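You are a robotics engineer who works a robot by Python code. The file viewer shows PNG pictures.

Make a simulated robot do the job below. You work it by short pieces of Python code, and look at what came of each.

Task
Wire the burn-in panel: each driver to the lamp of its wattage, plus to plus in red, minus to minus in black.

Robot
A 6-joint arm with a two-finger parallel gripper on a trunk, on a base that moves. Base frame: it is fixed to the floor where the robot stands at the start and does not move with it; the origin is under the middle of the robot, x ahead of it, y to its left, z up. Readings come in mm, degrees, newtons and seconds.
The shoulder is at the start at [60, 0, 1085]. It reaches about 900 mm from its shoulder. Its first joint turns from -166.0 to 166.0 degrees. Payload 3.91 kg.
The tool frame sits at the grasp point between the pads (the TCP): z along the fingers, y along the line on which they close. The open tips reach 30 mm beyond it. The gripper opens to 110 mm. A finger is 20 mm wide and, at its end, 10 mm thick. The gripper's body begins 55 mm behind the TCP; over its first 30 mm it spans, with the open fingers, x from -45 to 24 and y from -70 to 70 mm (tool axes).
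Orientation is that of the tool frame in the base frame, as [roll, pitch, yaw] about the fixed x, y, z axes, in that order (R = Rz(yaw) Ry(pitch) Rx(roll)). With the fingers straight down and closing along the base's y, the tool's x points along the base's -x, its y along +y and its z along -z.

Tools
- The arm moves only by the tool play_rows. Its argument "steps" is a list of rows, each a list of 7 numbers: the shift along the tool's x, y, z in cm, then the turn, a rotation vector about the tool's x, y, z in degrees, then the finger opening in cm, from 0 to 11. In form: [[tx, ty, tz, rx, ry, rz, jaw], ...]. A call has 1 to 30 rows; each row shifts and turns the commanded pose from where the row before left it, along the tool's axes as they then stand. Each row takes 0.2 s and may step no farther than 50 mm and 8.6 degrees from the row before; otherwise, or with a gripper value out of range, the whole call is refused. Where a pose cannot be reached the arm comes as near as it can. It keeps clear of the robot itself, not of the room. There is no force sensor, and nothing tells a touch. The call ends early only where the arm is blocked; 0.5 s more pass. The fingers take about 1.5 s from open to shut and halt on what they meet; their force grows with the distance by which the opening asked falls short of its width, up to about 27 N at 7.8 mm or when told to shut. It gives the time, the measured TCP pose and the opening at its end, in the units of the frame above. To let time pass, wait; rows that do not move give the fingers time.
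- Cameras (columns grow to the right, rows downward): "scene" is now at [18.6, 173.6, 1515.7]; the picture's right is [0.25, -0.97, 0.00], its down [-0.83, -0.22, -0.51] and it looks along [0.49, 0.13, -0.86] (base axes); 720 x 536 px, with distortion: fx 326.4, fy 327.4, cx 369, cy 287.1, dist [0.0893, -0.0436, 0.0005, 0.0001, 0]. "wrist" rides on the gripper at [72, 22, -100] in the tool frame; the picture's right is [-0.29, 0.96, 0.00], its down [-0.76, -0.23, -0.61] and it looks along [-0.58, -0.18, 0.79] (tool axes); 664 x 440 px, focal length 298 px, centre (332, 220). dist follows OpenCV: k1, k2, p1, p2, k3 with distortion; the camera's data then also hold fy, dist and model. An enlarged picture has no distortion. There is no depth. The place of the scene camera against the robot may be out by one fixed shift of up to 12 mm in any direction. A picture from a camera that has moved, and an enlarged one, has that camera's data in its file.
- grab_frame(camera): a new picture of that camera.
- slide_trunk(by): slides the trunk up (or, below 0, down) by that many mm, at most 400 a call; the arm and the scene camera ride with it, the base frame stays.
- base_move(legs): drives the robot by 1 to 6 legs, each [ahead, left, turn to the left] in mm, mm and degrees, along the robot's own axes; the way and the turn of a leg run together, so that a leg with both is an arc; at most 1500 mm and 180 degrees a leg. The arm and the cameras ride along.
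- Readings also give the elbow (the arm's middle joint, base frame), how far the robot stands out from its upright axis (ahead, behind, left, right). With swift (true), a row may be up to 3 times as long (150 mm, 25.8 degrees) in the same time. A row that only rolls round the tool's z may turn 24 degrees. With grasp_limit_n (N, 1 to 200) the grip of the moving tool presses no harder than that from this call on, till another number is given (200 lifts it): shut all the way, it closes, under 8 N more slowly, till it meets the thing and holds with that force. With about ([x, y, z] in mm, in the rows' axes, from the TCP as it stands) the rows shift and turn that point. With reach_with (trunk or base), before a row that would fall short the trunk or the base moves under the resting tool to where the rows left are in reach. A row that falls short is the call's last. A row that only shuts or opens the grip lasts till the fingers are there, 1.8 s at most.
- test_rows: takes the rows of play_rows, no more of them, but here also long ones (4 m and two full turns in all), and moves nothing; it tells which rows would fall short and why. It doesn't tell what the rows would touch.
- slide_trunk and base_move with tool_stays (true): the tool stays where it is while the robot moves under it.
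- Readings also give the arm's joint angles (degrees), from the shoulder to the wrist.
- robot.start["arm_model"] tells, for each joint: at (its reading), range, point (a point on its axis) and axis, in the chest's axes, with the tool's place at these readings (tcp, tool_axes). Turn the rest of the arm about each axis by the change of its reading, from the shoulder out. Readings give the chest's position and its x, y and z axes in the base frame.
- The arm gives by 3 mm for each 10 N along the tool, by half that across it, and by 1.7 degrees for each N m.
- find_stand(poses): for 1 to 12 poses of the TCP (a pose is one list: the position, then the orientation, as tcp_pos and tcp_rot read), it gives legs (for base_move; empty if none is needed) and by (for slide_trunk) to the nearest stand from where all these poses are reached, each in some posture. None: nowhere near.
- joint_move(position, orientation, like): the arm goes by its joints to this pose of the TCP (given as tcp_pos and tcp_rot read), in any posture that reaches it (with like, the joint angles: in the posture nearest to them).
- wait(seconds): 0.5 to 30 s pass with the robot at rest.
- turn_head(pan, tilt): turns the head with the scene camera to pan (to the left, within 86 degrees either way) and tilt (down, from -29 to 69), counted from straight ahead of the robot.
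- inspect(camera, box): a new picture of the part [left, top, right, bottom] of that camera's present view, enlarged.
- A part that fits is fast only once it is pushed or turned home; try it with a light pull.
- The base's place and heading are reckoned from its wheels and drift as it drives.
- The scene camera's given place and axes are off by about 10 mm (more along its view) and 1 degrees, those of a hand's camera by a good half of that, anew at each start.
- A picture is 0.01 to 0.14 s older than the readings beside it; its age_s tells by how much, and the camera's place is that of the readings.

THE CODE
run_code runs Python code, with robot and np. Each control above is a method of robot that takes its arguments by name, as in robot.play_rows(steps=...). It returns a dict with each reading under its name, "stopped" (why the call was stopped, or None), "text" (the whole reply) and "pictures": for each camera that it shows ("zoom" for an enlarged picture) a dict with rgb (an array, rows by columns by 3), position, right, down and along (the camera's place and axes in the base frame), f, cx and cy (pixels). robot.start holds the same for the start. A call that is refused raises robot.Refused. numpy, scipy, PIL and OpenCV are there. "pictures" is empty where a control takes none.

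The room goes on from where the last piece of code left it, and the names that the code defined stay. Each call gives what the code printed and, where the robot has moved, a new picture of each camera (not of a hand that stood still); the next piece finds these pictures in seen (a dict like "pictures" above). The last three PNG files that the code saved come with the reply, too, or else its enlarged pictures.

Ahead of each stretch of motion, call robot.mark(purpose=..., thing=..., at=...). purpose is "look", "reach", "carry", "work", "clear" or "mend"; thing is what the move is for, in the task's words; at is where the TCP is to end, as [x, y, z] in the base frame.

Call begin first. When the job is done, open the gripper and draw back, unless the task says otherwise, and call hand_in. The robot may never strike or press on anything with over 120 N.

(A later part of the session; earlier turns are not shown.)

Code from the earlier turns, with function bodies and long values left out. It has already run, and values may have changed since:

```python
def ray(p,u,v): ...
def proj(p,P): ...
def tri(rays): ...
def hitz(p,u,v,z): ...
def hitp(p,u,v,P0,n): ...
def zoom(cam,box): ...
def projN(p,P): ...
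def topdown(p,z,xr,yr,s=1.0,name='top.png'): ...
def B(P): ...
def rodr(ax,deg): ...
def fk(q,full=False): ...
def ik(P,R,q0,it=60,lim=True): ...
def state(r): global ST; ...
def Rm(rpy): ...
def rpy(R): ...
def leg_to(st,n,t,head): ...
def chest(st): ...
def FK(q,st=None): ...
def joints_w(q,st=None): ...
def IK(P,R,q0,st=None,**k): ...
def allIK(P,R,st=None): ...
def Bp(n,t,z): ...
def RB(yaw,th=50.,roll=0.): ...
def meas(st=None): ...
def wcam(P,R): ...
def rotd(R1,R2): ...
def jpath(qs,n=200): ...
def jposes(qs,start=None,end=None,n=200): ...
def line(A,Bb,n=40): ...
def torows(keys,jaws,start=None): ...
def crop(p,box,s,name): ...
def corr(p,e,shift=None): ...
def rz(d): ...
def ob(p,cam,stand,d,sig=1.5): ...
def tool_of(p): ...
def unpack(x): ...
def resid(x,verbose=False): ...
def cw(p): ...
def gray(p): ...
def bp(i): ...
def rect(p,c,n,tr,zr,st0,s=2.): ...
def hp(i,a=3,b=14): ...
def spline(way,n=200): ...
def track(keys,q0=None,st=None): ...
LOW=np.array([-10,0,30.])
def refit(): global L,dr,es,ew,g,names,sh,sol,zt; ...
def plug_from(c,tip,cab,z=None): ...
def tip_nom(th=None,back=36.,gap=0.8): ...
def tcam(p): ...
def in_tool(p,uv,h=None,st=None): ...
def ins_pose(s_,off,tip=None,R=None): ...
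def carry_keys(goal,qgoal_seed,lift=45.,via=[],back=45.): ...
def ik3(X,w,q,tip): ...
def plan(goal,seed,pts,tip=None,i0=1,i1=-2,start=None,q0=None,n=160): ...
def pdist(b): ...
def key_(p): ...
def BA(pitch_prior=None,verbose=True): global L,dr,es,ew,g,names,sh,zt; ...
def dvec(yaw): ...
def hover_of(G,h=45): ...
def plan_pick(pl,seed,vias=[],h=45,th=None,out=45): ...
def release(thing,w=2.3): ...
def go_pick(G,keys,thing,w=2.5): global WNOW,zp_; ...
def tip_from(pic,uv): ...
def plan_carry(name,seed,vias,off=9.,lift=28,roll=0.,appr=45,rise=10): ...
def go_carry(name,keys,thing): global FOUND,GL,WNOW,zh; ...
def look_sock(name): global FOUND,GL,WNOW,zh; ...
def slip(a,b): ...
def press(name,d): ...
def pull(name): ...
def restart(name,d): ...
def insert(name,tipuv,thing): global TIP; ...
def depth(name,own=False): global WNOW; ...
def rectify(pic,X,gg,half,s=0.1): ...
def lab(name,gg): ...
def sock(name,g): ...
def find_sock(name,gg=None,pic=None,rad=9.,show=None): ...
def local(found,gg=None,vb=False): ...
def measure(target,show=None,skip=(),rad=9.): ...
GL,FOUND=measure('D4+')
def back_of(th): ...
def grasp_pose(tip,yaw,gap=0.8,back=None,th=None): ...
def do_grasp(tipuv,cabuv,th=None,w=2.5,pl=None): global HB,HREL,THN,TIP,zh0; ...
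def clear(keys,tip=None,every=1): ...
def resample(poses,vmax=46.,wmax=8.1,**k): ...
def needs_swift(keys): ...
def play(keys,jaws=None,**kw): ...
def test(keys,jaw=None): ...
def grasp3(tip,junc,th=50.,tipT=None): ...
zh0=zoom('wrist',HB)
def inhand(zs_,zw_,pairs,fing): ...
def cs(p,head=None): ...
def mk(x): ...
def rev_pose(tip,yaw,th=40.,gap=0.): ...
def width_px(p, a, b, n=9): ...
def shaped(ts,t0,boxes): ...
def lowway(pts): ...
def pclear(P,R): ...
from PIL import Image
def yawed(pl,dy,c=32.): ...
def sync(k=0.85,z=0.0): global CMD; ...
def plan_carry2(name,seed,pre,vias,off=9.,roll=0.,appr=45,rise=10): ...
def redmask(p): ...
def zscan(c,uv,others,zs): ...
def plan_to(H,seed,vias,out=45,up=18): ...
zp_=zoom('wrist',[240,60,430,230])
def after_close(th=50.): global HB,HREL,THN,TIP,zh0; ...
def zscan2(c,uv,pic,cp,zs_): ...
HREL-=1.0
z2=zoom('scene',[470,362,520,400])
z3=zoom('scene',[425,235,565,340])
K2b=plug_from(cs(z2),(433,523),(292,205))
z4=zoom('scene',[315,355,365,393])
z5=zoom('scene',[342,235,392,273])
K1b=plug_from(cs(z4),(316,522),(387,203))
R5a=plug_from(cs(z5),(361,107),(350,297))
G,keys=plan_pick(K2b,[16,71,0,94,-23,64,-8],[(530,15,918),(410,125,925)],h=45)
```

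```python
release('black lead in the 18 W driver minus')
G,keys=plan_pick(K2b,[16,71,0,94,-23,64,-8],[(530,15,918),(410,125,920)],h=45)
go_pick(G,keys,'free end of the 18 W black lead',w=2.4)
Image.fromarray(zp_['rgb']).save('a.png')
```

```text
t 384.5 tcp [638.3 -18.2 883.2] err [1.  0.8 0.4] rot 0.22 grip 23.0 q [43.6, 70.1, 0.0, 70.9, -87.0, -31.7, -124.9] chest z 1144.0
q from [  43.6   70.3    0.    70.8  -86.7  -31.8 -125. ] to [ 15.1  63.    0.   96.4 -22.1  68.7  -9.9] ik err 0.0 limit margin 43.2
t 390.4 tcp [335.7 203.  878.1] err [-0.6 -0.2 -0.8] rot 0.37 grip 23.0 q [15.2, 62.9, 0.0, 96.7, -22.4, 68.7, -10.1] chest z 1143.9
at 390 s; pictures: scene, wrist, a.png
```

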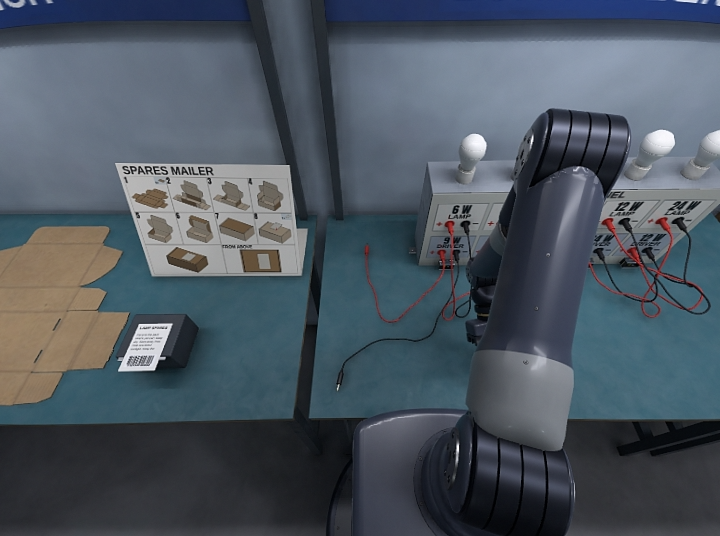

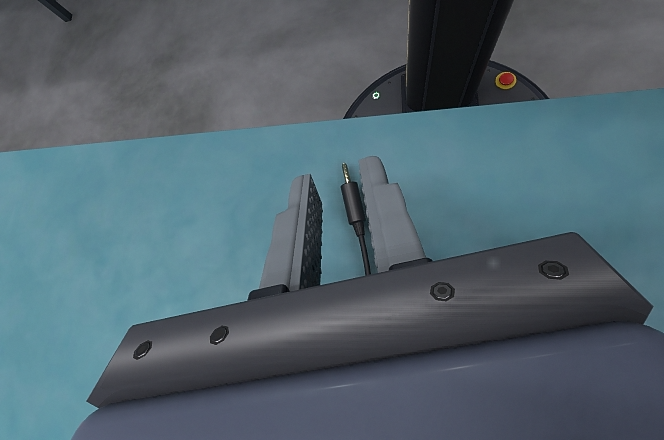

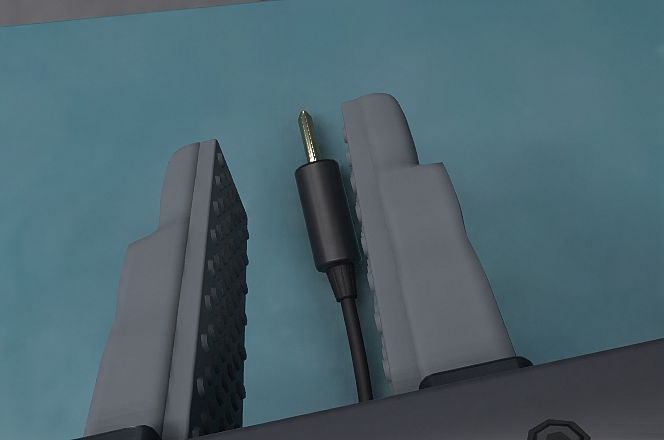

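```python
sync(0.6)
do_grasp((304,111),(346,299),w=2.4)
Image.fromarray(zh0['rgb']).save('a.png')
keys=plan_carry('L2-',[33,48,0,95,-72,-26,-132],[(325,165,905),(440,112,975)],rise=3)
clear(keys,None,2); print(test(keys,0.0))
```

```text
sync [-0.4 -0.1 -0. ]
plug tip [279.1 190.4 805.8] yaw -167.6 len 53.9
t 392.0 tcp [330.1 201.7 828.7] err [0.2 0.1 1.5] rot 0.08 grip 23.0 q [15.6, 70.9, 0.0, 93.8, -23.7, 63.7, -8.0] chest z 1143.9
t 392.8 tcp [329.6 201.1 828.7] err [-0.3 -0.5  1.5] rot 0.08 grip 11.1 q [15.6, 70.8, 0.0, 93.9, -23.7, 63.8, -8.0] chest z 1143.9
axis rel. TCP [-22.  -21.2 -21.2]
q from [ 15.6  70.9   0.   93.9 -23.5  63.7  -7.8] to [  33.2   46.5    0.    98.   -70.2  -26.4 -134.6] ik err 0.0 limit margin 28.7
tip [279. 190. 822.] tilt 50 hand: over bench 17, from panel 161 | arm axis: panel 190 plugs 142 [-23.  65.  -8.]
tip [283. 188. 852.] tilt 45 hand: over bench 48, from panel 175 | arm axis: panel 204 plugs 165 [-25.  61. -15.]
tip [298. 180. 876.] tilt 37 hand: over bench 76, from panel 195 | arm axis: panel 224 plugs 204 [-28.  54. -24.]
tip [318. 169. 898.] tilt 29 hand: over bench 104, from panel 215 | arm axis: panel 246 plugs 240 [-32.  48. -34.]
tip [338. 157. 918.] tilt 23 hand: over bench 129, from panel 232 | arm axis: panel 271 plugs 262 [-35.  40. -44.]
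tip [363. 142. 940.] tilt 20 hand: over bench 151, from panel 226 | arm axis: panel 295 plugs 282 [-39.  32. -55.]
tip [391. 126. 960.] tilt 22 hand: over bench 168, from panel 220 | arm axis: panel 301 plugs 295 [-42.  24. -66.]
tip [421. 114. 972.] tilt 26 hand: over bench 177, from panel 213 | arm axis: panel 299 plugs 297 [-46.  16. -77.]
tip [450. 112. 975.] tilt 29 hand: over bench 178, from panel 198 | arm axis: panel 291 plugs 288 [-50.   9. -88.]
tip [481. 112. 975.] tilt 32 hand: over bench 176, from panel 184 | arm axis: panel 280 plugs 274 [-55.   1. -97.]
tip [514. 113. 975.] tilt 36 hand: over bench 173, from panel 159 | arm axis: panel 265 plugs 257 [ -57.   -7. -109.]
tip [548. 113. 975.] tilt 40 hand: over bench 171, from panel 133 | arm axis: panel 247 plugs 237 [ -61.  -14. -119.]
tip [581. 113. 975.] tilt 45 hand: over bench 170, from panel 107 | arm axis: panel 227 plugs 215 [ -64.  -22. -130.]
tip [613. 113. 975.] tilt 50 hand: over bench 169, from panel 82 | arm axis: panel 206 plugs 193 [ -68.  -29. -140.]
tip [654. 113. 972.] tilt 50 hand: over bench 166, from panel 42 | arm axis: panel 166 plugs 161 [ -70.  -27. -136.]
tip [661. 113. 972.] tilt 50 hand: over bench 166, from panel 35 | arm axis: panel 159 plugs 155 [ -70.  -26. -135.]
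every row is in reach
at 393 s; pictures: scene, wrist, a.png
```

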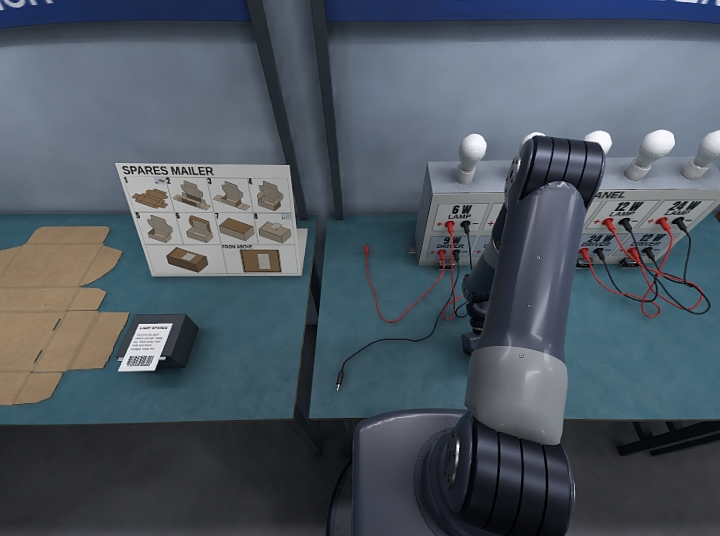

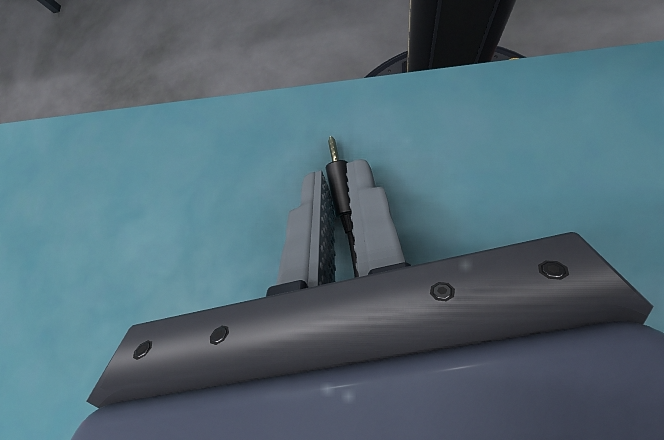

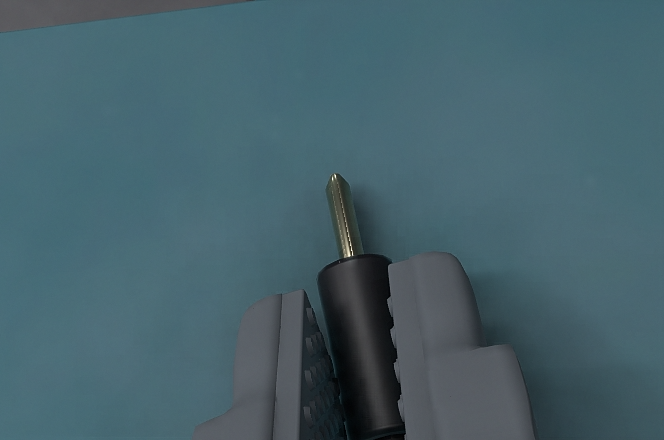

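```python
HREL-=0.6
go_carry('L2-',keys,'black lead to the 18 W lamp minus'); print(FOUND.keys())
```

```text
t 399.3 tcp [609.7 114.8 994.7] err [1.2 1.2 1.6] rot 0.35 grip 11.2 q [33.1, 46.4, 0.0, 97.7, -71.6, -26.3, -133.1] chest z 1143.9
{'L1m': [-0.3, 0.2], 'L1b': [-1.2, 0.6], 'L2-': [0.8, -0.3], 'L2p': [-0.1, 0.1], 'L2m': [-0.4, -0.0], 'L2a': [-0.5, 0.2], 'L2b': [0.5, 0.1], 'L3+': [-0.3, 0.3], 'L3-': [-0.5, 0.1], 'L3p': [2.0, -0.8], 'L3a': [1.4, -0.4]}
fit px 2.4 [670.3   0.7  -0.2 861.2]
expected tip px [330.3 168.6] socket px [347.3 106. ]
dict_keys(['L1m', 'L1b', 'L2-', 'L2p', 'L2m', 'L2a', 'L2b', 'L3+', 'L3-', 'L3p', 'L3a'])
at 399 s; pictures: scene, wrist, a.png
```

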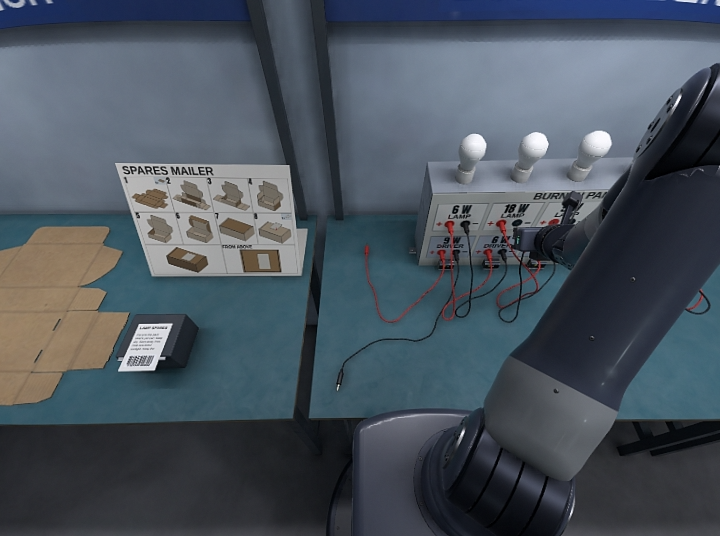

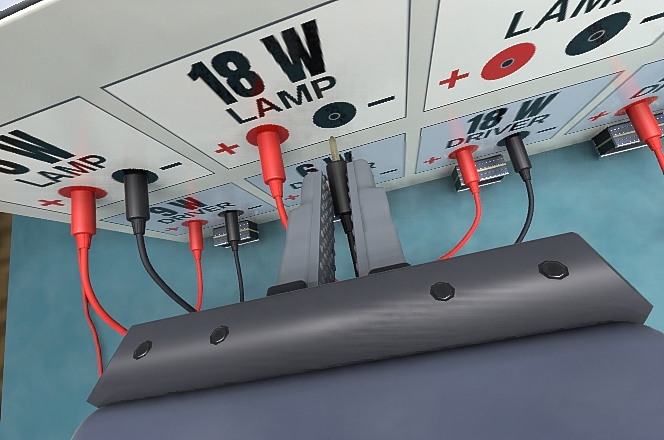

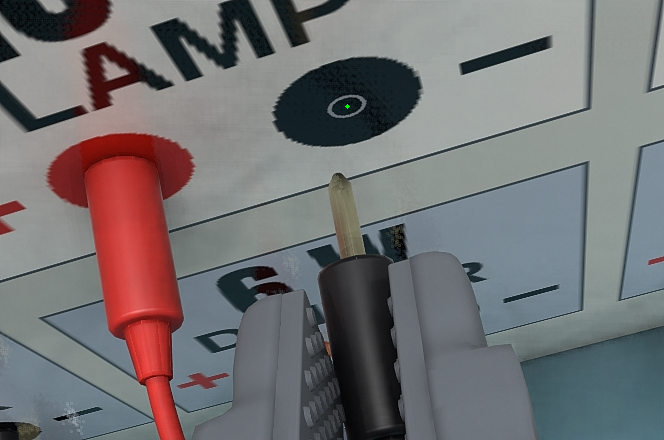

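```python
insert('L2-',(337,174),'black lead in the 18 W lamp minus')
```

```text
TIP [16.2  0.8 53.7] err [-11.5   4.    0.4]
t 399.9 tcp [616.9 110.3 993.8] err [0.  0.7 1.1] rot 0.21 grip 11.2 q [33.0, 47.3, 0.0, 95.8, -73.6, -25.9, -130.8] chest z 1143.9
near [-2.7 -0.3  0.1] 11
t 401.0 tcp [624.3 111.4 995.1] err [0.1 1.6 2.5] rot 0.25 grip 11.2 q [32.5, 47.8, 0.0, 94.6, -74.0, -25.5, -129.8] chest z 1144.0
started [ 3.9 -0.1  0.3] 10 slip (0, 0, 1.0)
t 402.1 tcp [637.3 111.1 993.6] err [-5.9  1.4  1. ] rot 0.63 grip 11.1 q [31.3, 48.9, 0.0, 91.9, -77.2, -24.0, -125.4] chest z 1145.0
pressed [17.2 -0.5 -0.3] 9 slip (1, 1, 0.99)
t 402.7 tcp [637.1 111.2 993.3] err [2.  1.5 0.7] rot 0.14 grip 11.1 q [31.5, 48.7, 0.0, 92.5, -75.3, -24.4, -127.5] chest z 1142.6
pulled [17.1 -0.6 -0.2] 9 slip (1, 1, 0.99)
HOLDS
at 403 s; pictures: scene, wrist, a.png, b.png
```

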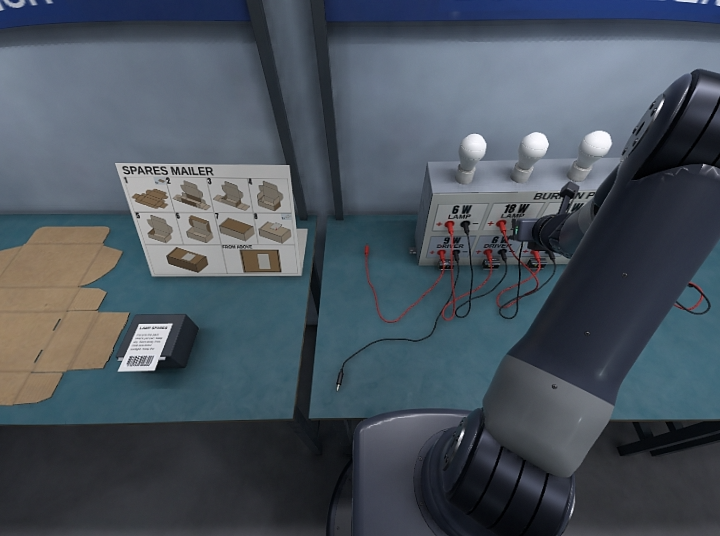

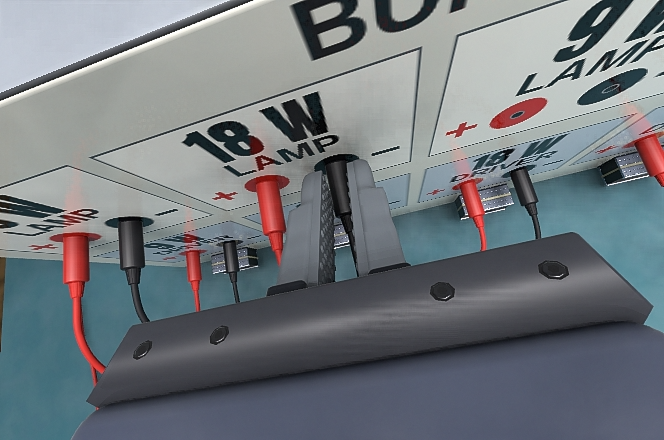

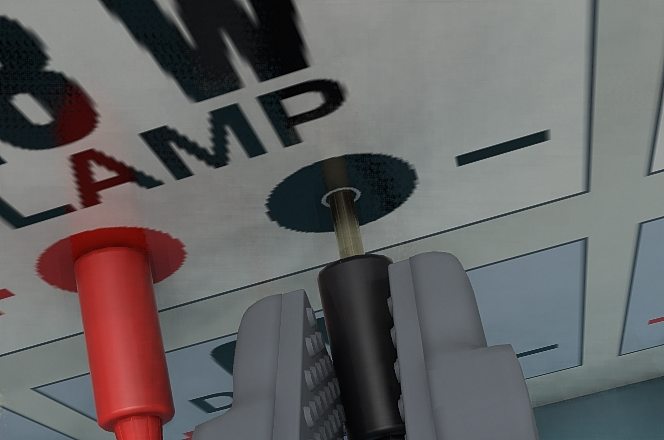

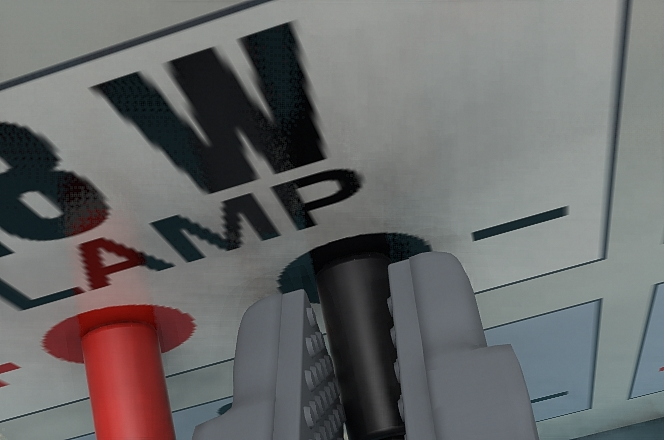

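```python
z4=zoom('scene',[315,355,365,393]); Image.fromarray(np.clip(z4['rgb']*1.2,0,255).astype('uint8')).save('a.png')
G,keys=plan_pick(K1b,[-25,73,0,84,28,70,14],[(520,170,1010),(410,400,965)],h=45)
clear(keys,LOW,2); print(test(keys,2.3),len(keys),needs_swift(keys))
print([B(p-205*R[:,2]).round().tolist() for p,R in keys[::3]])
```

```text
q from [  31.9   48.6    0.    92.6  -75.1  -24.6 -128. ] to [-24.6  65.2   0.   87.2  27.1  73.8  16. ] ik err 0.0 limit margin 28.5
tip [638. 110. 980.] tilt 50 hand: over bench 179, from panel 22 | arm axis: panel 146 plugs 150 [ -77.  -25. -127.]
tip [ 599.  113. 1000.] tilt 48 hand: over bench 197, from panel 57 | arm axis: panel 182 plugs 192 [ -75.  -22. -121.]
tip [ 564.  132. 1006.] tilt 45 hand: over bench 200, from panel 87 | arm axis: panel 210 plugs 220 [ -68.  -15. -111.]
tip [ 529.  161. 1010.] tilt 41 hand: over bench 201, from panel 118 | arm axis: panel 235 plugs 248 [ -60.   -8. -101.]
tip [ 503.  191. 1009.] tilt 37 hand: over bench 199, from panel 143 | arm axis: panel 251 plugs 264 [-51.   0. -91.]
tip [ 480.  231. 1004.] tilt 31 hand: over bench 193, from panel 167 | arm axis: panel 263 plugs 273 [-43.   9. -77.]
tip [458. 278. 996.] tilt 24 hand: over bench 186, from panel 179 | arm axis: panel 270 plugs 279 [-34.  18. -64.]
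tip [438. 329. 984.] tilt 16 hand: over bench 177, from panel 184 | arm axis: panel 272 plugs 284 [-24.  27. -51.]
tip [420. 376. 972.] tilt 9 hand: over bench 168, from panel 193 | arm axis: panel 273 plugs 289 [-15.  36. -39.]
tip [403. 417. 960.] tilt 8 hand: over bench 159, from panel 207 | arm axis: panel 273 plugs 295 [ -6.  45. -27.]
tip [385. 465. 944.] tilt 16 hand: over bench 141, from panel 229 | arm axis: panel 269 plugs 305 [  3.  53. -15.]
tip [369. 510. 925.] tilt 26 hand: over bench 120, from panel 233 | arm axis: panel 271 plugs 317 [11. 61. -4.]
tip [356. 541. 904.] tilt 36 hand: over bench 100, from panel 234 | arm axis: panel 269 plugs 315 [18. 68.  5.]
tip [347. 556. 883.] tilt 46 hand: over bench 81, from panel 226 | arm axis: panel 255 plugs 291 [24. 74. 14.]
tip [340. 559. 860.] tilt 50 hand: over bench 60, from panel 222 | arm axis: panel 248 plugs 276 [27. 75. 16.]
tip [339. 559. 852.] tilt 50 hand: over bench 52, from panel 224 | arm axis: panel 249 plugs 275 [27. 74. 16.]
every row is in reach 30 False
[[465.0, 110.0, 1138.0], [418.0, 141.0, 1171.0], [386.0, 198.0, 1193.0], [373.0, 254.0, 1206.0], [373.0, 316.0, 1212.0], [390.0, 380.0, 1209.0], [417.0, 434.0, 1194.0], [452.0, 495.0, 1157.0], [487.0, 534.0, 1100.0], [513.0, 529.0, 1036.0]]
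at 403 s; pictures: scene, wrist, a.png
```

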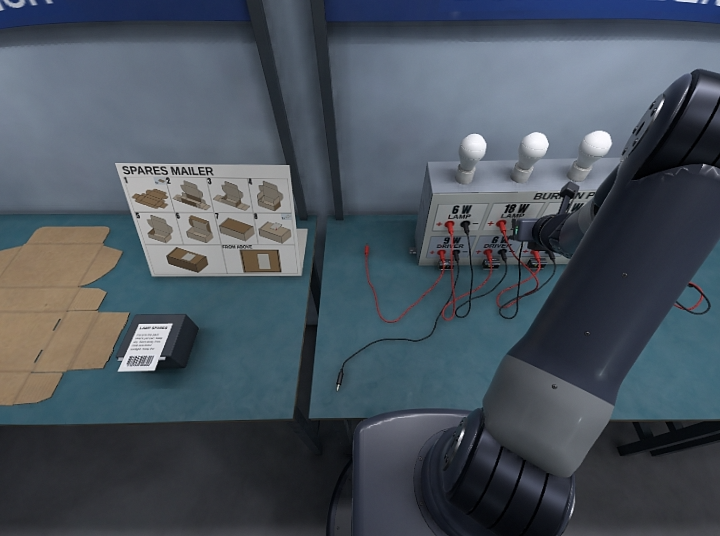

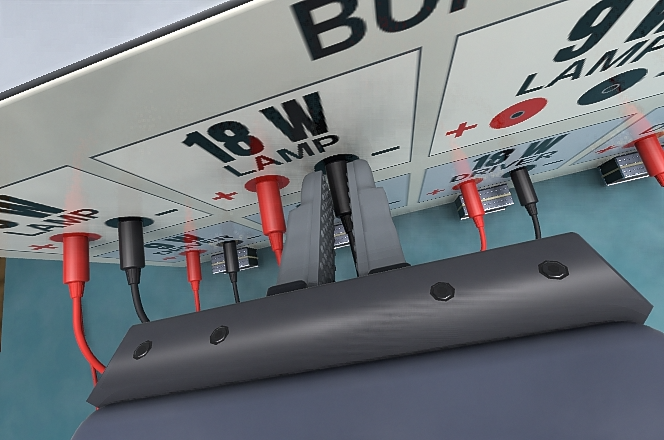

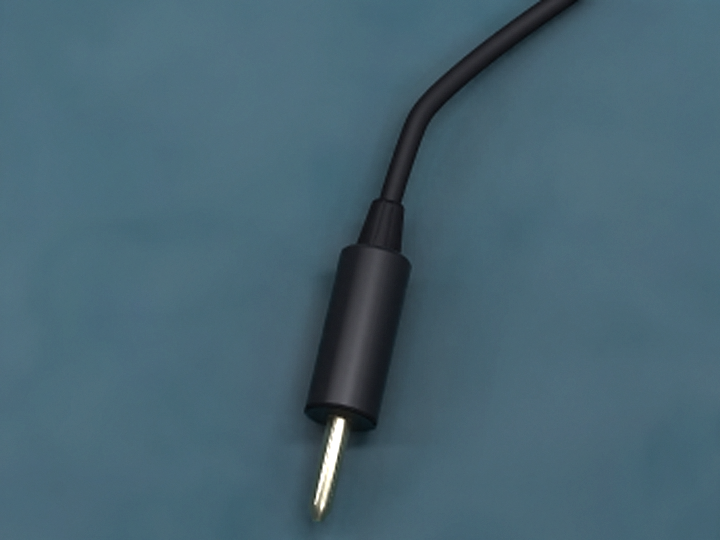

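```python
release('black lead in the 18 W lamp minus')
G,keys=plan_pick(K1b,[-25,73,0,84,28,70,14],[(515,165,1002),(410,400,935)],h=45)
t_=test(keys,2.3); print(t_); assert 'every row' in t_
go_pick(G,keys,'free end of the 9 W black lead',w=2.4)
Image.fromarray(zp_['rgb']).save('a.png')
```

```text
t 403.6 tcp [638.8 111.8 993.3] err [2.2 2.1 0.7] rot 0.50 grip 23.2 q [31.5, 48.8, 0.0, 92.4, -75.6, -24.5, -127.3] chest z 1142.6
q from [  31.7   48.8    0.    92.3  -75.4  -24.5 -127.5] to [-24.6  65.2   0.   87.1  27.   73.8  16. ] ik err 0.0 limit margin 29.8
every row is in reach
t 410.6 tcp [353.2 556.5 879.4] err [-2.   0.3  0.5] rot 0.24 grip 23.2 q [-24.8, 65.1, 0.0, 87.4, 27.1, 73.7, 15.9] chest z 1145.2
at 411 s; pictures: scene, wrist, a.png
```

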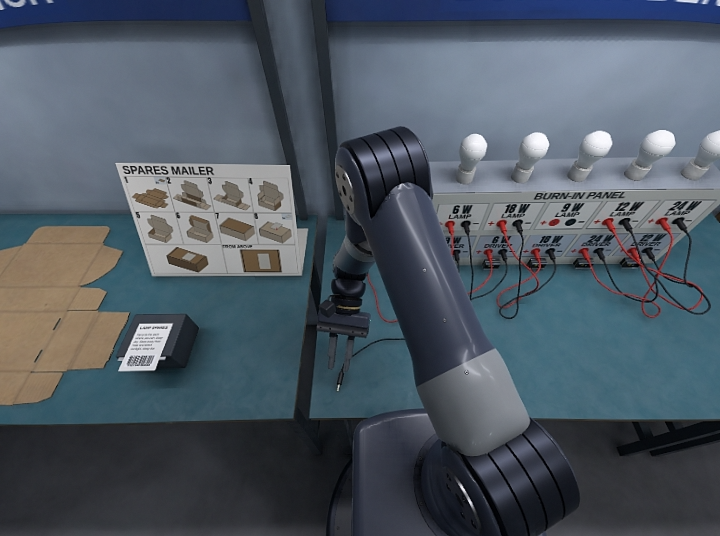

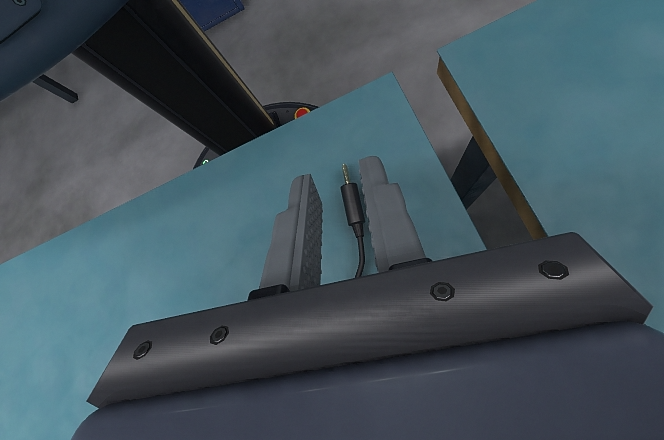

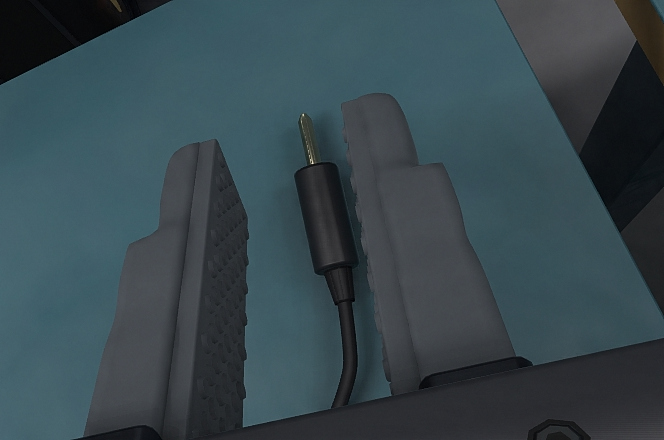

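```python
sync(0.7)
do_grasp((303,113),(344,302),w=2.4)
Image.fromarray(zh0['rgb']).save('a.png')
keys=plan_carry('L3-',[45,56,0,77,-101,-34,-110],[(345,450,880),(405,220,920),(490,20,972)],rise=3)
clear(keys,None,2); print(test(keys,0.0),len(keys),needs_swift(keys))
```

```text
sync [-1.4  0.2  0. ]
plug tip [297.7 565.  805.8] yaw 169.6 len 54.4
t 411.9 tcp [348.8 556.4 827.8] err [-0.2  0.8  0.6] rot 0.45 grip 23.2 q [-25.0, 72.7, 0.0, 84.5, 28.0, 69.6, 13.7] chest z 1145.2
t 412.7 tcp [348.5 556.3 828.2] err [-0.5  0.7  1. ] rot 0.44 grip 11.0 q [-25.0, 72.6, 0.0, 84.6, 27.9, 69.6, 13.8] chest z 1145.2
axis rel. TCP [-21.5 -22.  -21.2]
q from [-24.8  72.8   0.   84.7  28.2  69.2  13.6] to [  46.2   54.7    0.    79.2  -99.6  -34.  -112. ] ik err 0.0 limit margin 25.5
tip [297. 565. 825.] tilt 50 hand: over bench 19, from panel 228 | arm axis: panel 252 plugs 274 [28. 70. 14.]
tip [301. 556. 848.] tilt 43 hand: over bench 45, from panel 242 | arm axis: panel 273 plugs 299 [23. 67.  9.]
tip [321. 511. 866.] tilt 33 hand: over bench 68, from panel 232 | arm axis: panel 266 plugs 299 [15. 60.  0.]
tip [345. 449. 880.] tilt 22 hand: over bench 89, from panel 218 | arm axis: panel 254 plugs 282 [  5.  51. -10.]
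tip [360. 398. 891.] tilt 15 hand: over bench 106, from panel 218 | arm axis: panel 262 plugs 274 [ -4.  43. -20.]
tip [375. 336. 901.] tilt 10 hand: over bench 119, from panel 210 | arm axis: panel 275 plugs 268 [-15.  34. -32.]
tip [392. 263. 912.] tilt 12 hand: over bench 127, from panel 210 | arm axis: panel 290 plugs 269 [-28.  23. -45.]
tip [415. 188. 928.] tilt 19 hand: over bench 138, from panel 212 | arm axis: panel 300 plugs 280 [-42.  11. -60.]
tip [439. 110. 949.] tilt 28 hand: over bench 152, from panel 213 | arm axis: panel 305 plugs 289 [-56.   0. -72.]
tip [464.  52. 965.] tilt 35 hand: over bench 163, from panel 201 | arm axis: panel 303 plugs 287 [-65.  -9. -85.]
tip [491.  20. 972.] tilt 40 hand: over bench 166, from panel 181 | arm axis: panel 295 plugs 280 [-74. -17. -95.]
tip [527.   0. 974.] tilt 44 hand: over bench 166, from panel 152 | arm axis: panel 273 plugs 265 [ -82.  -24. -103.]
tip [569. -13. 975.] tilt 47 hand: over bench 167, from panel 118 | arm axis: panel 243 plugs 246 [ -89.  -30. -111.]
tip [610. -19. 975.] tilt 50 hand: over bench 169, from panel 85 | arm axis: panel 209 plugs 214 [ -96.  -35. -118.]
tip [653. -19. 973.] tilt 50 hand: over bench 167, from panel 43 | arm axis: panel 167 plugs 181 [ -99.  -34. -113.]
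tip [661. -19. 972.] tilt 50 hand: over bench 167, from panel 35 | arm axis: panel 158 plugs 175 [-100.  -34. -112.]
every row is in reach 30 False
at 413 s; pictures: scene, wrist, a.png
```

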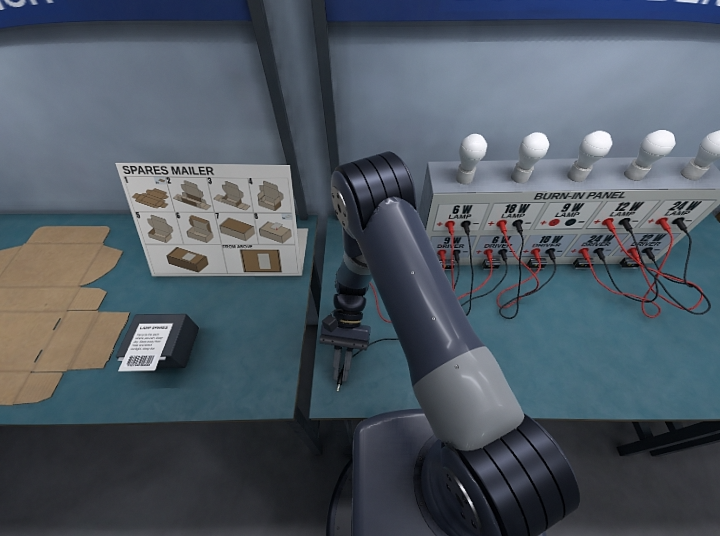

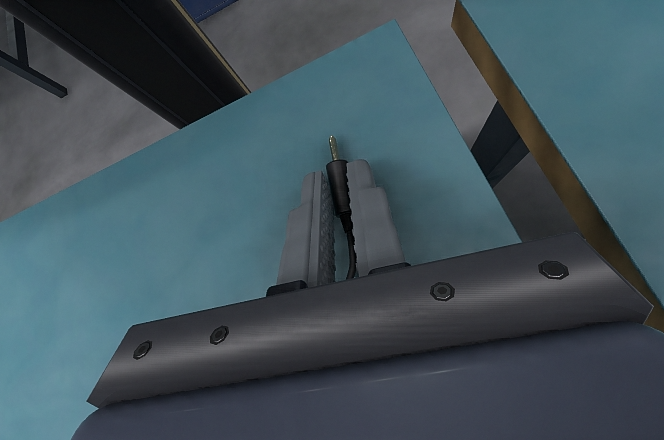

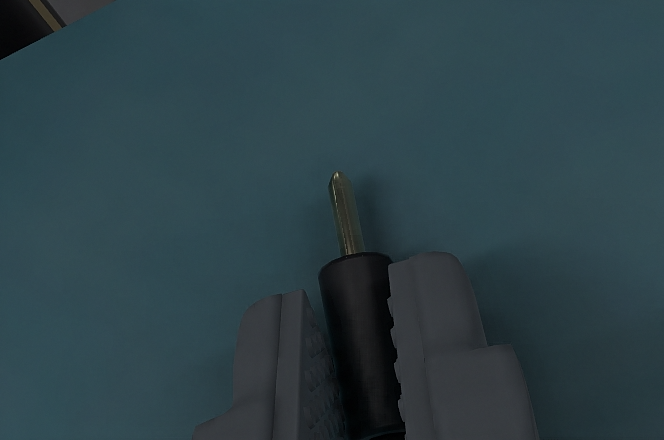

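```python
HREL-=0.4
go_carry('L3-',keys,'black lead to the 9 W lamp minus'); print(FOUND.keys())
z3=zoom('scene',[425,205,585,325]); Image.fromarray(np.clip(z3['rgb']*1.2,0,255).astype('uint8')).save('b.png')
```

```text
t 419.9 tcp [611.9 -19.3 992.2] err [ 3.1 -0.1 -1.6] rot 0.35 grip 11.0 q [45.8, 54.5, 0.0, 79.3, -99.6, -33.8, -112.1] chest z 1144.6
{'L2m': [-1.3, 0.1], 'L2b': [-0.8, 0.1], 'L3+': [0.7, -0.3], 'L3-': [0.3, -0.1], 'L3p': [0.6, -0.3], 'L3m': [-0.8, 0.4], 'L3a': [-0.2, -0.1], 'L3b': [-0.7, 0.3], 'L4p': [-0.1, 0.3], 'L4a': [0.6, -0.1]}
fit px 1.6 [671.2   2.1  -0.1 859.6]
expected tip px [330.4 168.9] socket px [322.7 120.8]
dict_keys(['L2m', 'L2b', 'L3+', 'L3-', 'L3p', 'L3m', 'L3a', 'L3b', 'L4p', 'L4a'])
at 420 s; pictures: scene, wrist, a.png, b.png
```

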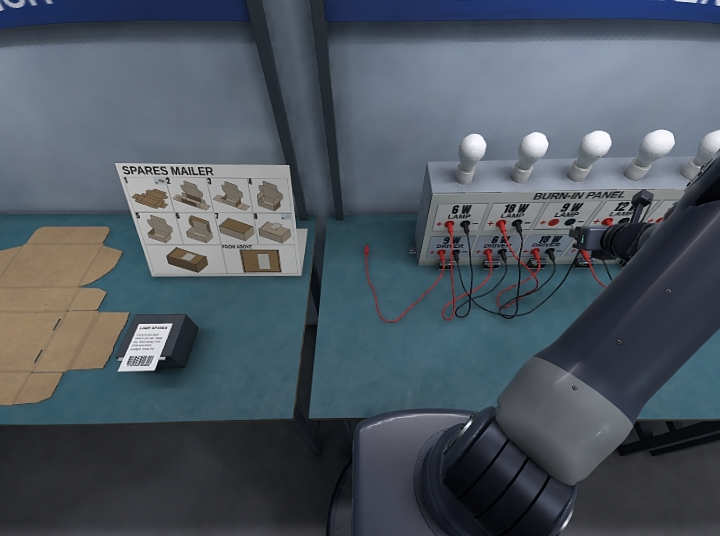

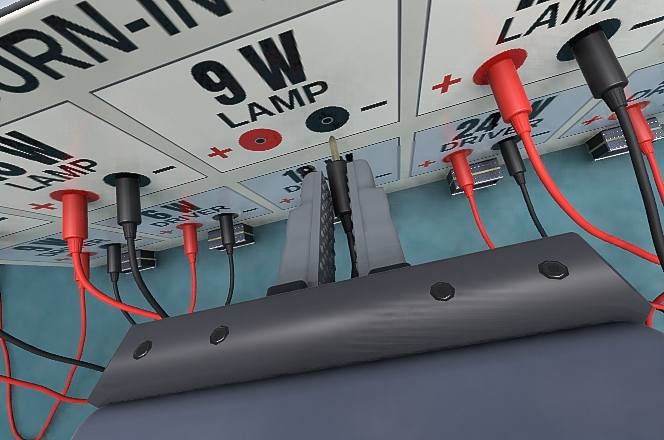

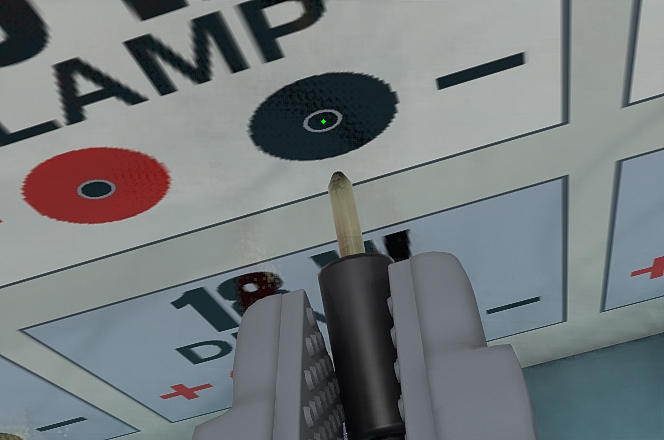

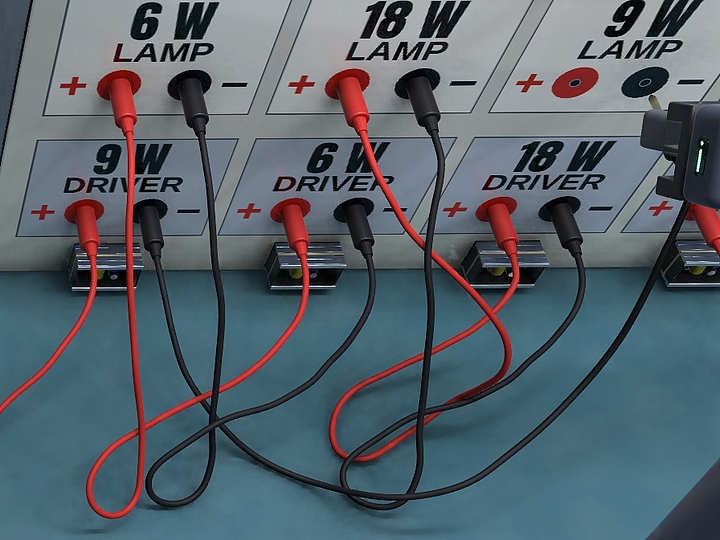

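```python
insert('L3-',(337,172),'black lead in the 9 W lamp minus')
```

```text
TIP [16.5  0.9 53.9] err [-9.8 -0.5  0.2]
t 420.6 tcp [616.5 -16.6 993.5] err [ 1.   2.1 -0. ] rot 0.35 grip 11.0 q [45.2, 54.9, 0.0, 78.4, -100.1, -33.4, -110.9] chest z 1144.6
near [-2.9  0.9  0.8] 10
t 421.5 tcp [623.5 -17.4 994.3] err [0.6 2.1 1.4] rot 0.27 grip 11.0 q [44.6, 55.5, 0.0, 77.1, -100.6, -33.1, -109.7] chest z 1144.7
started [ 4.5 -0.1  1. ] 9 slip (0, 0, 1.0)
t 422.6 tcp [637.7 -18.  995. ] err [-4.1  1.5  2.1] rot 0.56 grip 10.9 q [43.5, 56.6, 0.0, 74.3, -103.9, -32.4, -105.3] chest z 1145.3
pressed [17.2 -0.7  0.6] 9 slip (1, 1, 0.99)
t 423.2 tcp [637.6 -17.9 994.8] err [2.1 1.6 1.9] rot 0.35 grip 10.9 q [43.7, 56.5, 0.0, 74.8, -102.6, -32.6, -106.8] chest z 1143.9
pulled [17.1 -0.7  0.7] 8 slip (1, 1, 0.99)
HOLDS
at 423 s; pictures: scene, wrist, a.png, b.png
```

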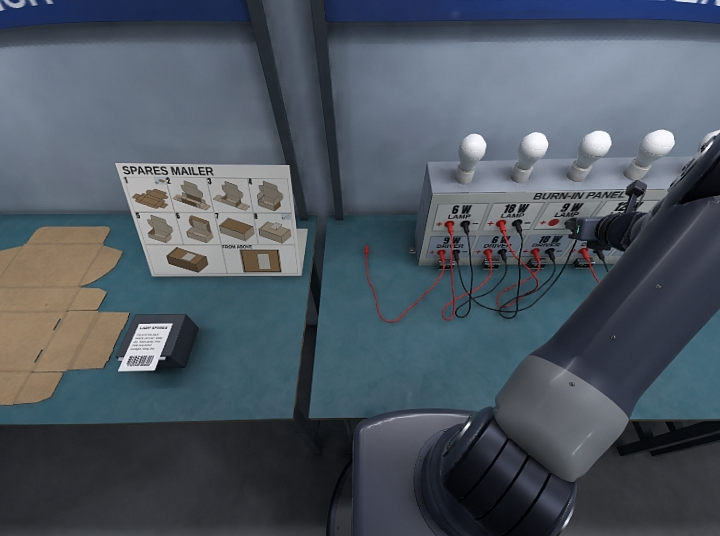

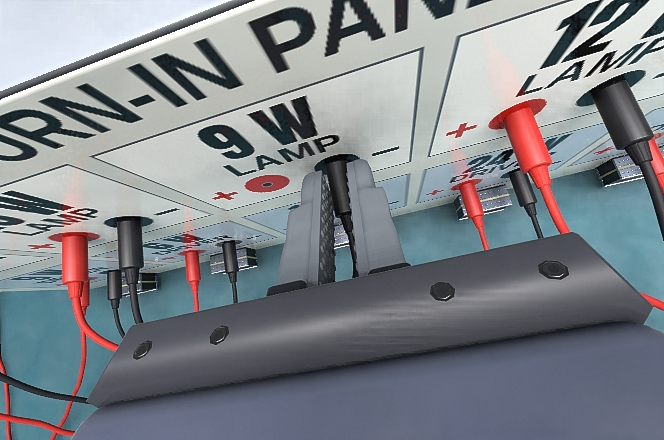

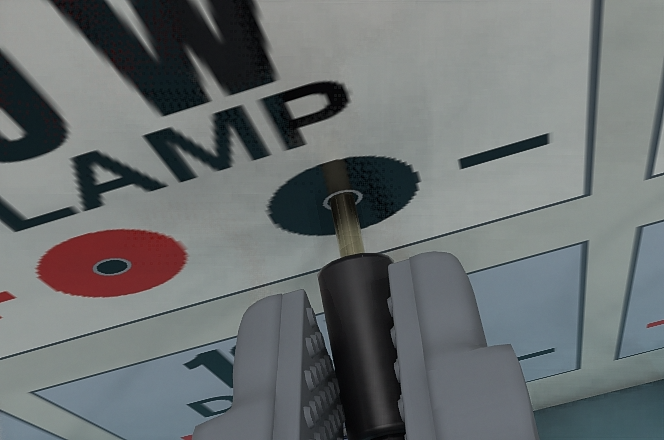

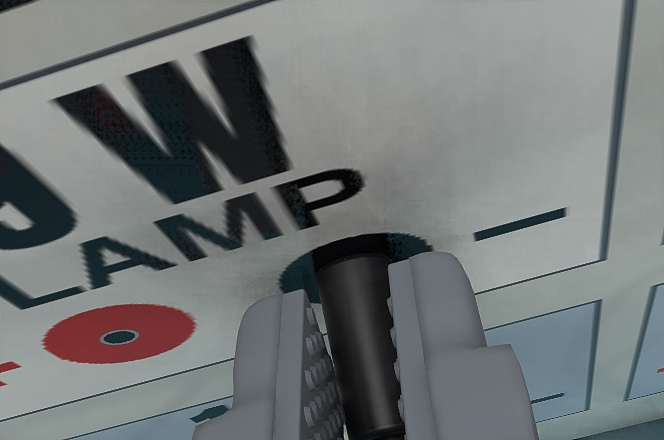

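```python
z5=zoom('scene',[342,235,392,273]); Image.fromarray(np.clip(z5['rgb']*1.2,0,255).astype('uint8')).save('a.png')
G,keys=plan_pick(R5a,[-20,75,0,77,-136,26,-26],[(565,60,1012),(560,280,1008),(620,440,950)],h=45)
clear(keys,LOW,2); print(test(keys,2.3),len(keys),needs_swift(keys))
```

```text
q from [  43.9   56.4    0.    75.1 -102.1  -32.7 -107.2] to [ -20.3   66.9    0.    82.1 -132.    24.1  -30. ] ik err 0.0 limit margin 32.0
tip [639. -20. 978.] tilt 50 hand: over bench 178, from panel 21 | arm axis: panel 145 plugs 150 [-103.  -33. -107.]
tip [ 585.    8. 1007.] tilt 46 hand: over bench 206, from panel 72 | arm axis: panel 192 plugs 210 [-105.  -30. -102.]
tip [ 564.   84. 1012.] tilt 41 hand: over bench 210, from panel 91 | arm axis: panel 203 plugs 227 [-108.  -23.  -93.]
tip [ 561.  165. 1011.] tilt 38 hand: over bench 210, from panel 93 | arm axis: panel 199 plugs 226 [-112.  -16.  -84.]
tip [ 560.  245. 1009.] tilt 37 hand: over bench 209, from panel 95 | arm axis: panel 197 plugs 225 [-115.   -9.  -74.]
tip [ 565.  324. 1002.] tilt 37 hand: over bench 201, from panel 91 | arm axis: panel 192 plugs 220 [-117.   -1.  -66.]
tip [592. 395. 976.] tilt 38 hand: over bench 175, from panel 70 | arm axis: panel 177 plugs 211 [-122.    5.  -56.]
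tip [633. 453. 940.] tilt 42 hand: over bench 139, from panel 81 | arm axis: panel 175 plugs 211 [-125.   13.  -46.]
tip [694. 489. 900.] tilt 48 hand: over bench 99, from panel 83 | arm axis: panel 174 plugs 216 [-128.   20.  -37.]
tip [717. 495. 860.] tilt 50 hand: over bench 60, from panel 87 | arm axis: panel 174 plugs 219 [-131.   24.  -31.]
tip [718. 495. 852.] tilt 50 hand: over bench 52, from panel 87 | arm axis: panel 173 plugs 219 [-132.   24.  -30.]
every row is in reach 20 False
at 423 s; pictures: scene, wrist, a.png
```

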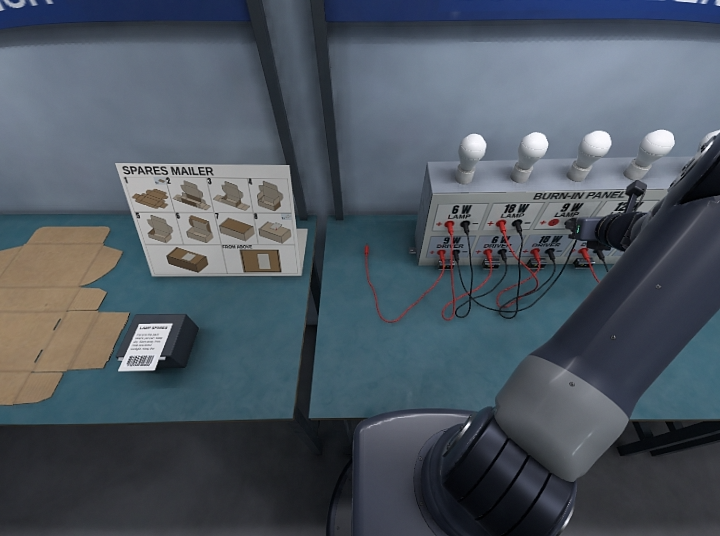

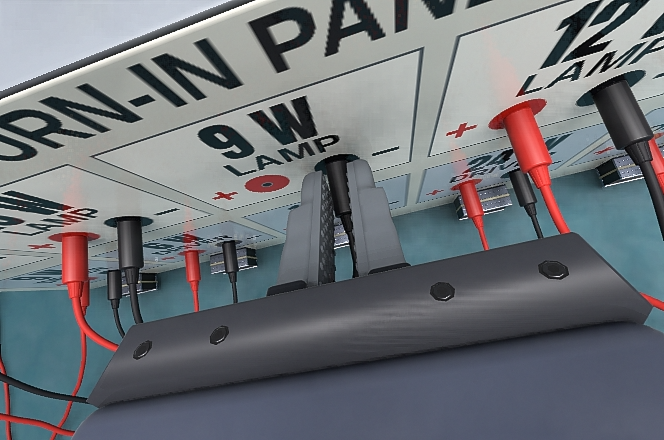

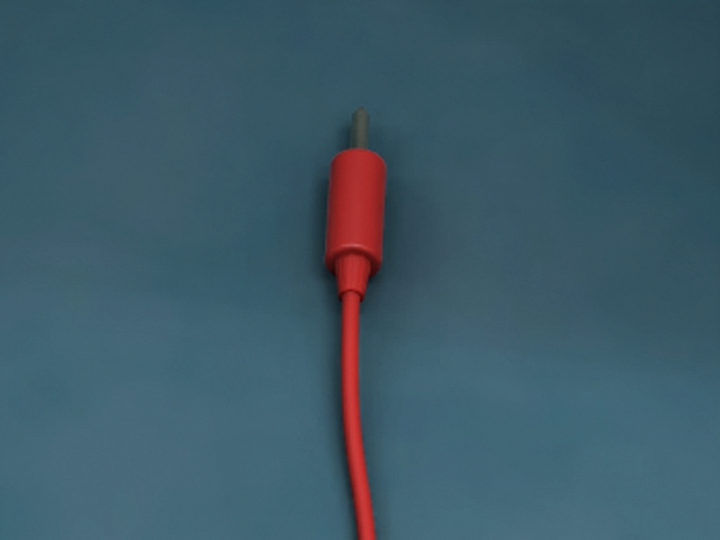

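```python
release('black lead in the 9 W lamp minus')
G,keys=plan_pick(R5a,[-20,75,0,77,-136,26,-26],[(565,60,1012),(560,280,1008),(620,440,950)],h=45)
go_pick(G,keys,'free end of the 9 W red lead',w=2.4)
Image.fromarray(zp_['rgb']).save('a.png')
```

```text
t 424.1 tcp [639.1 -18.4 993.4] err [2.  1.1 0.5] rot 0.31 grip 23.0 q [43.5, 56.8, 0.0, 74.2, -103.0, -32.8, -105.8] chest z 1143.9
q from [  43.8   56.5    0.    74.8 -102.2  -32.6 -106.9] to [ -20.3   66.9    0.    82.2 -132.1   24.1  -29.9] ik err 0.0 limit margin 31.9
t 429.0 tcp [701.2 497.4 878. ] err [-0.5  1.3 -0.9] rot 0.66 grip 23.0 q [-20.2, 66.8, 0.0, 82.4, -133.0, 24.0, -29.6] chest z 1143.5
at 429 s; pictures: scene, wrist, a.png
```

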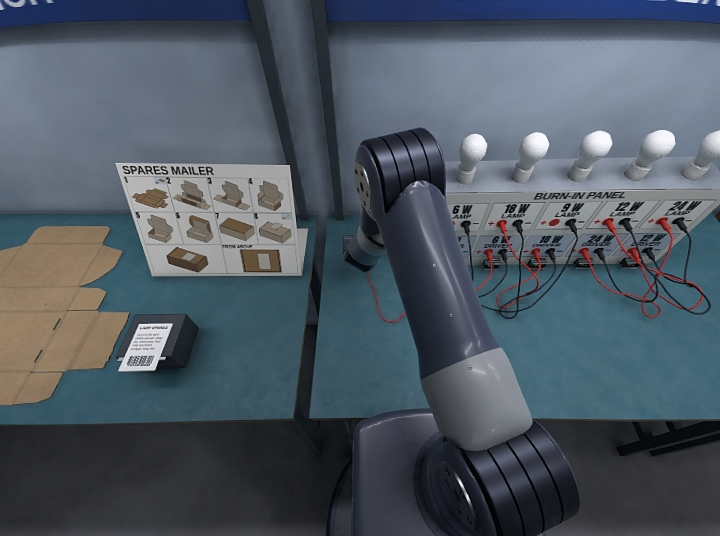

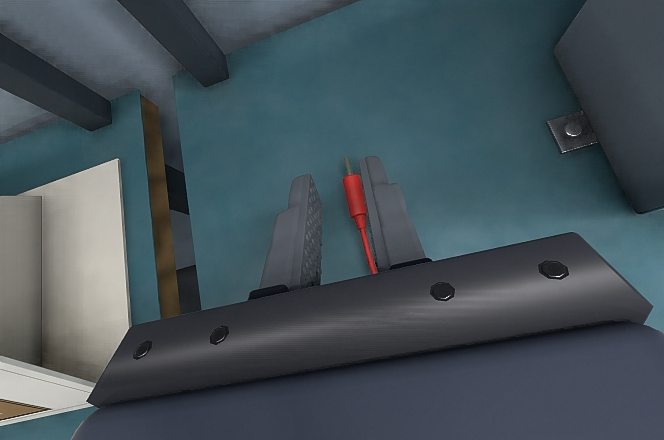

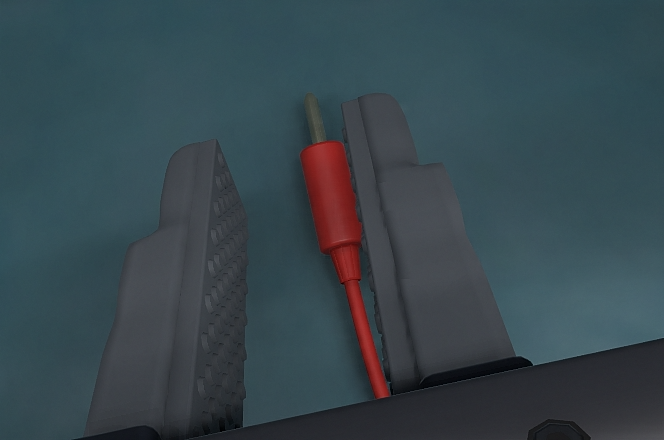

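```python
sync(0.6)
do_grasp((309,94),(352,281),w=2.4)
Image.fromarray(zh0['rgb']).save('a.png')
keys=plan_carry('L3+',[42,53,0,83,-93,-31,-116],[(690,478,895),(575,395,975),(535,220,1003),(555,70,990)],rise=3)
clear(keys,None,2); print(test(keys,0.0),len(keys),needs_swift(keys))
```

```text
sync [-0.3  0.8 -0. ]
plug tip [760.6 494.3 805.8] yaw -2.3 len 53.7
t 430.5 tcp [708.5 497.2 828.1] err [-0.3  0.8  0.9] rot 0.45 grip 23.0 q [-19.6, 74.3, 0.0, 77.4, -139.1, 25.3, -23.6] chest z 1143.5
t 431.0 tcp [708.5 496.7 828.2] err [-0.3  0.3  1. ] rot 0.53 grip 11.1 q [-19.6, 74.3, 0.0, 77.5, -139.1, 25.2, -23.7] chest z 1143.5
axis rel. TCP [-21.5 -23.4 -21.2]
q from [ -19.7   74.5    0.    77.3 -138.3   25.6  -24.2] to [  42.6   51.7    0.    85.7  -91.8  -31.2 -118.2] ik err 0.0 limit margin 25.7
tip [761. 494. 822.] tilt 50 hand: over bench 16, from panel 87 | arm axis: panel 170 plugs 222 [-137.   25.  -26.]
tip [729. 488. 871.] tilt 46 hand: over bench 67, from panel 81 | arm axis: panel 171 plugs 210 [-132.   20.  -35.]
tip [671. 470. 909.] tilt 40 hand: over bench 109, from panel 86 | arm axis: panel 181 plugs 212 [-127.   14.  -45.]
tip [617. 440. 947.] tilt 37 hand: over bench 148, from panel 101 | arm axis: panel 198 plugs 225 [-123.    8.  -54.]
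tip [573. 391. 976.] tilt 34 hand: over bench 180, from panel 117 | arm axis: panel 218 plugs 241 [-118.    1.  -65.]
tip [549. 322. 993.] tilt 34 hand: over bench 198, from panel 141 | arm axis: panel 237 plugs 251 [-112.   -5.  -77.]
tip [ 536.  248. 1002.] tilt 35 hand: over bench 206, from panel 156 | arm axis: panel 252 plugs 265 [-107.  -11.  -87.]
tip [ 537.  173. 1001.] tilt 37 hand: over bench 203, from panel 154 | arm axis: panel 256 plugs 266 [-102.  -18.  -98.]
tip [547.  99. 994.] tilt 40 hand: over bench 194, from panel 143 | arm axis: panel 253 plugs 254 [ -97.  -24. -108.]
tip [580.  39. 981.] tilt 46 hand: over bench 178, from panel 113 | arm axis: panel 232 plugs 231 [ -92.  -30. -119.]
tip [639.  22. 972.] tilt 50 hand: over bench 166, from panel 57 | arm axis: panel 181 plugs 174 [ -90.  -32. -122.]
tip [662.  22. 971.] tilt 50 hand: over bench 165, from panel 34 | arm axis: panel 157 plugs 155 [ -92.  -31. -118.]
every row is in reach 23 False
at 431 s; pictures: scene, wrist, a.png
```

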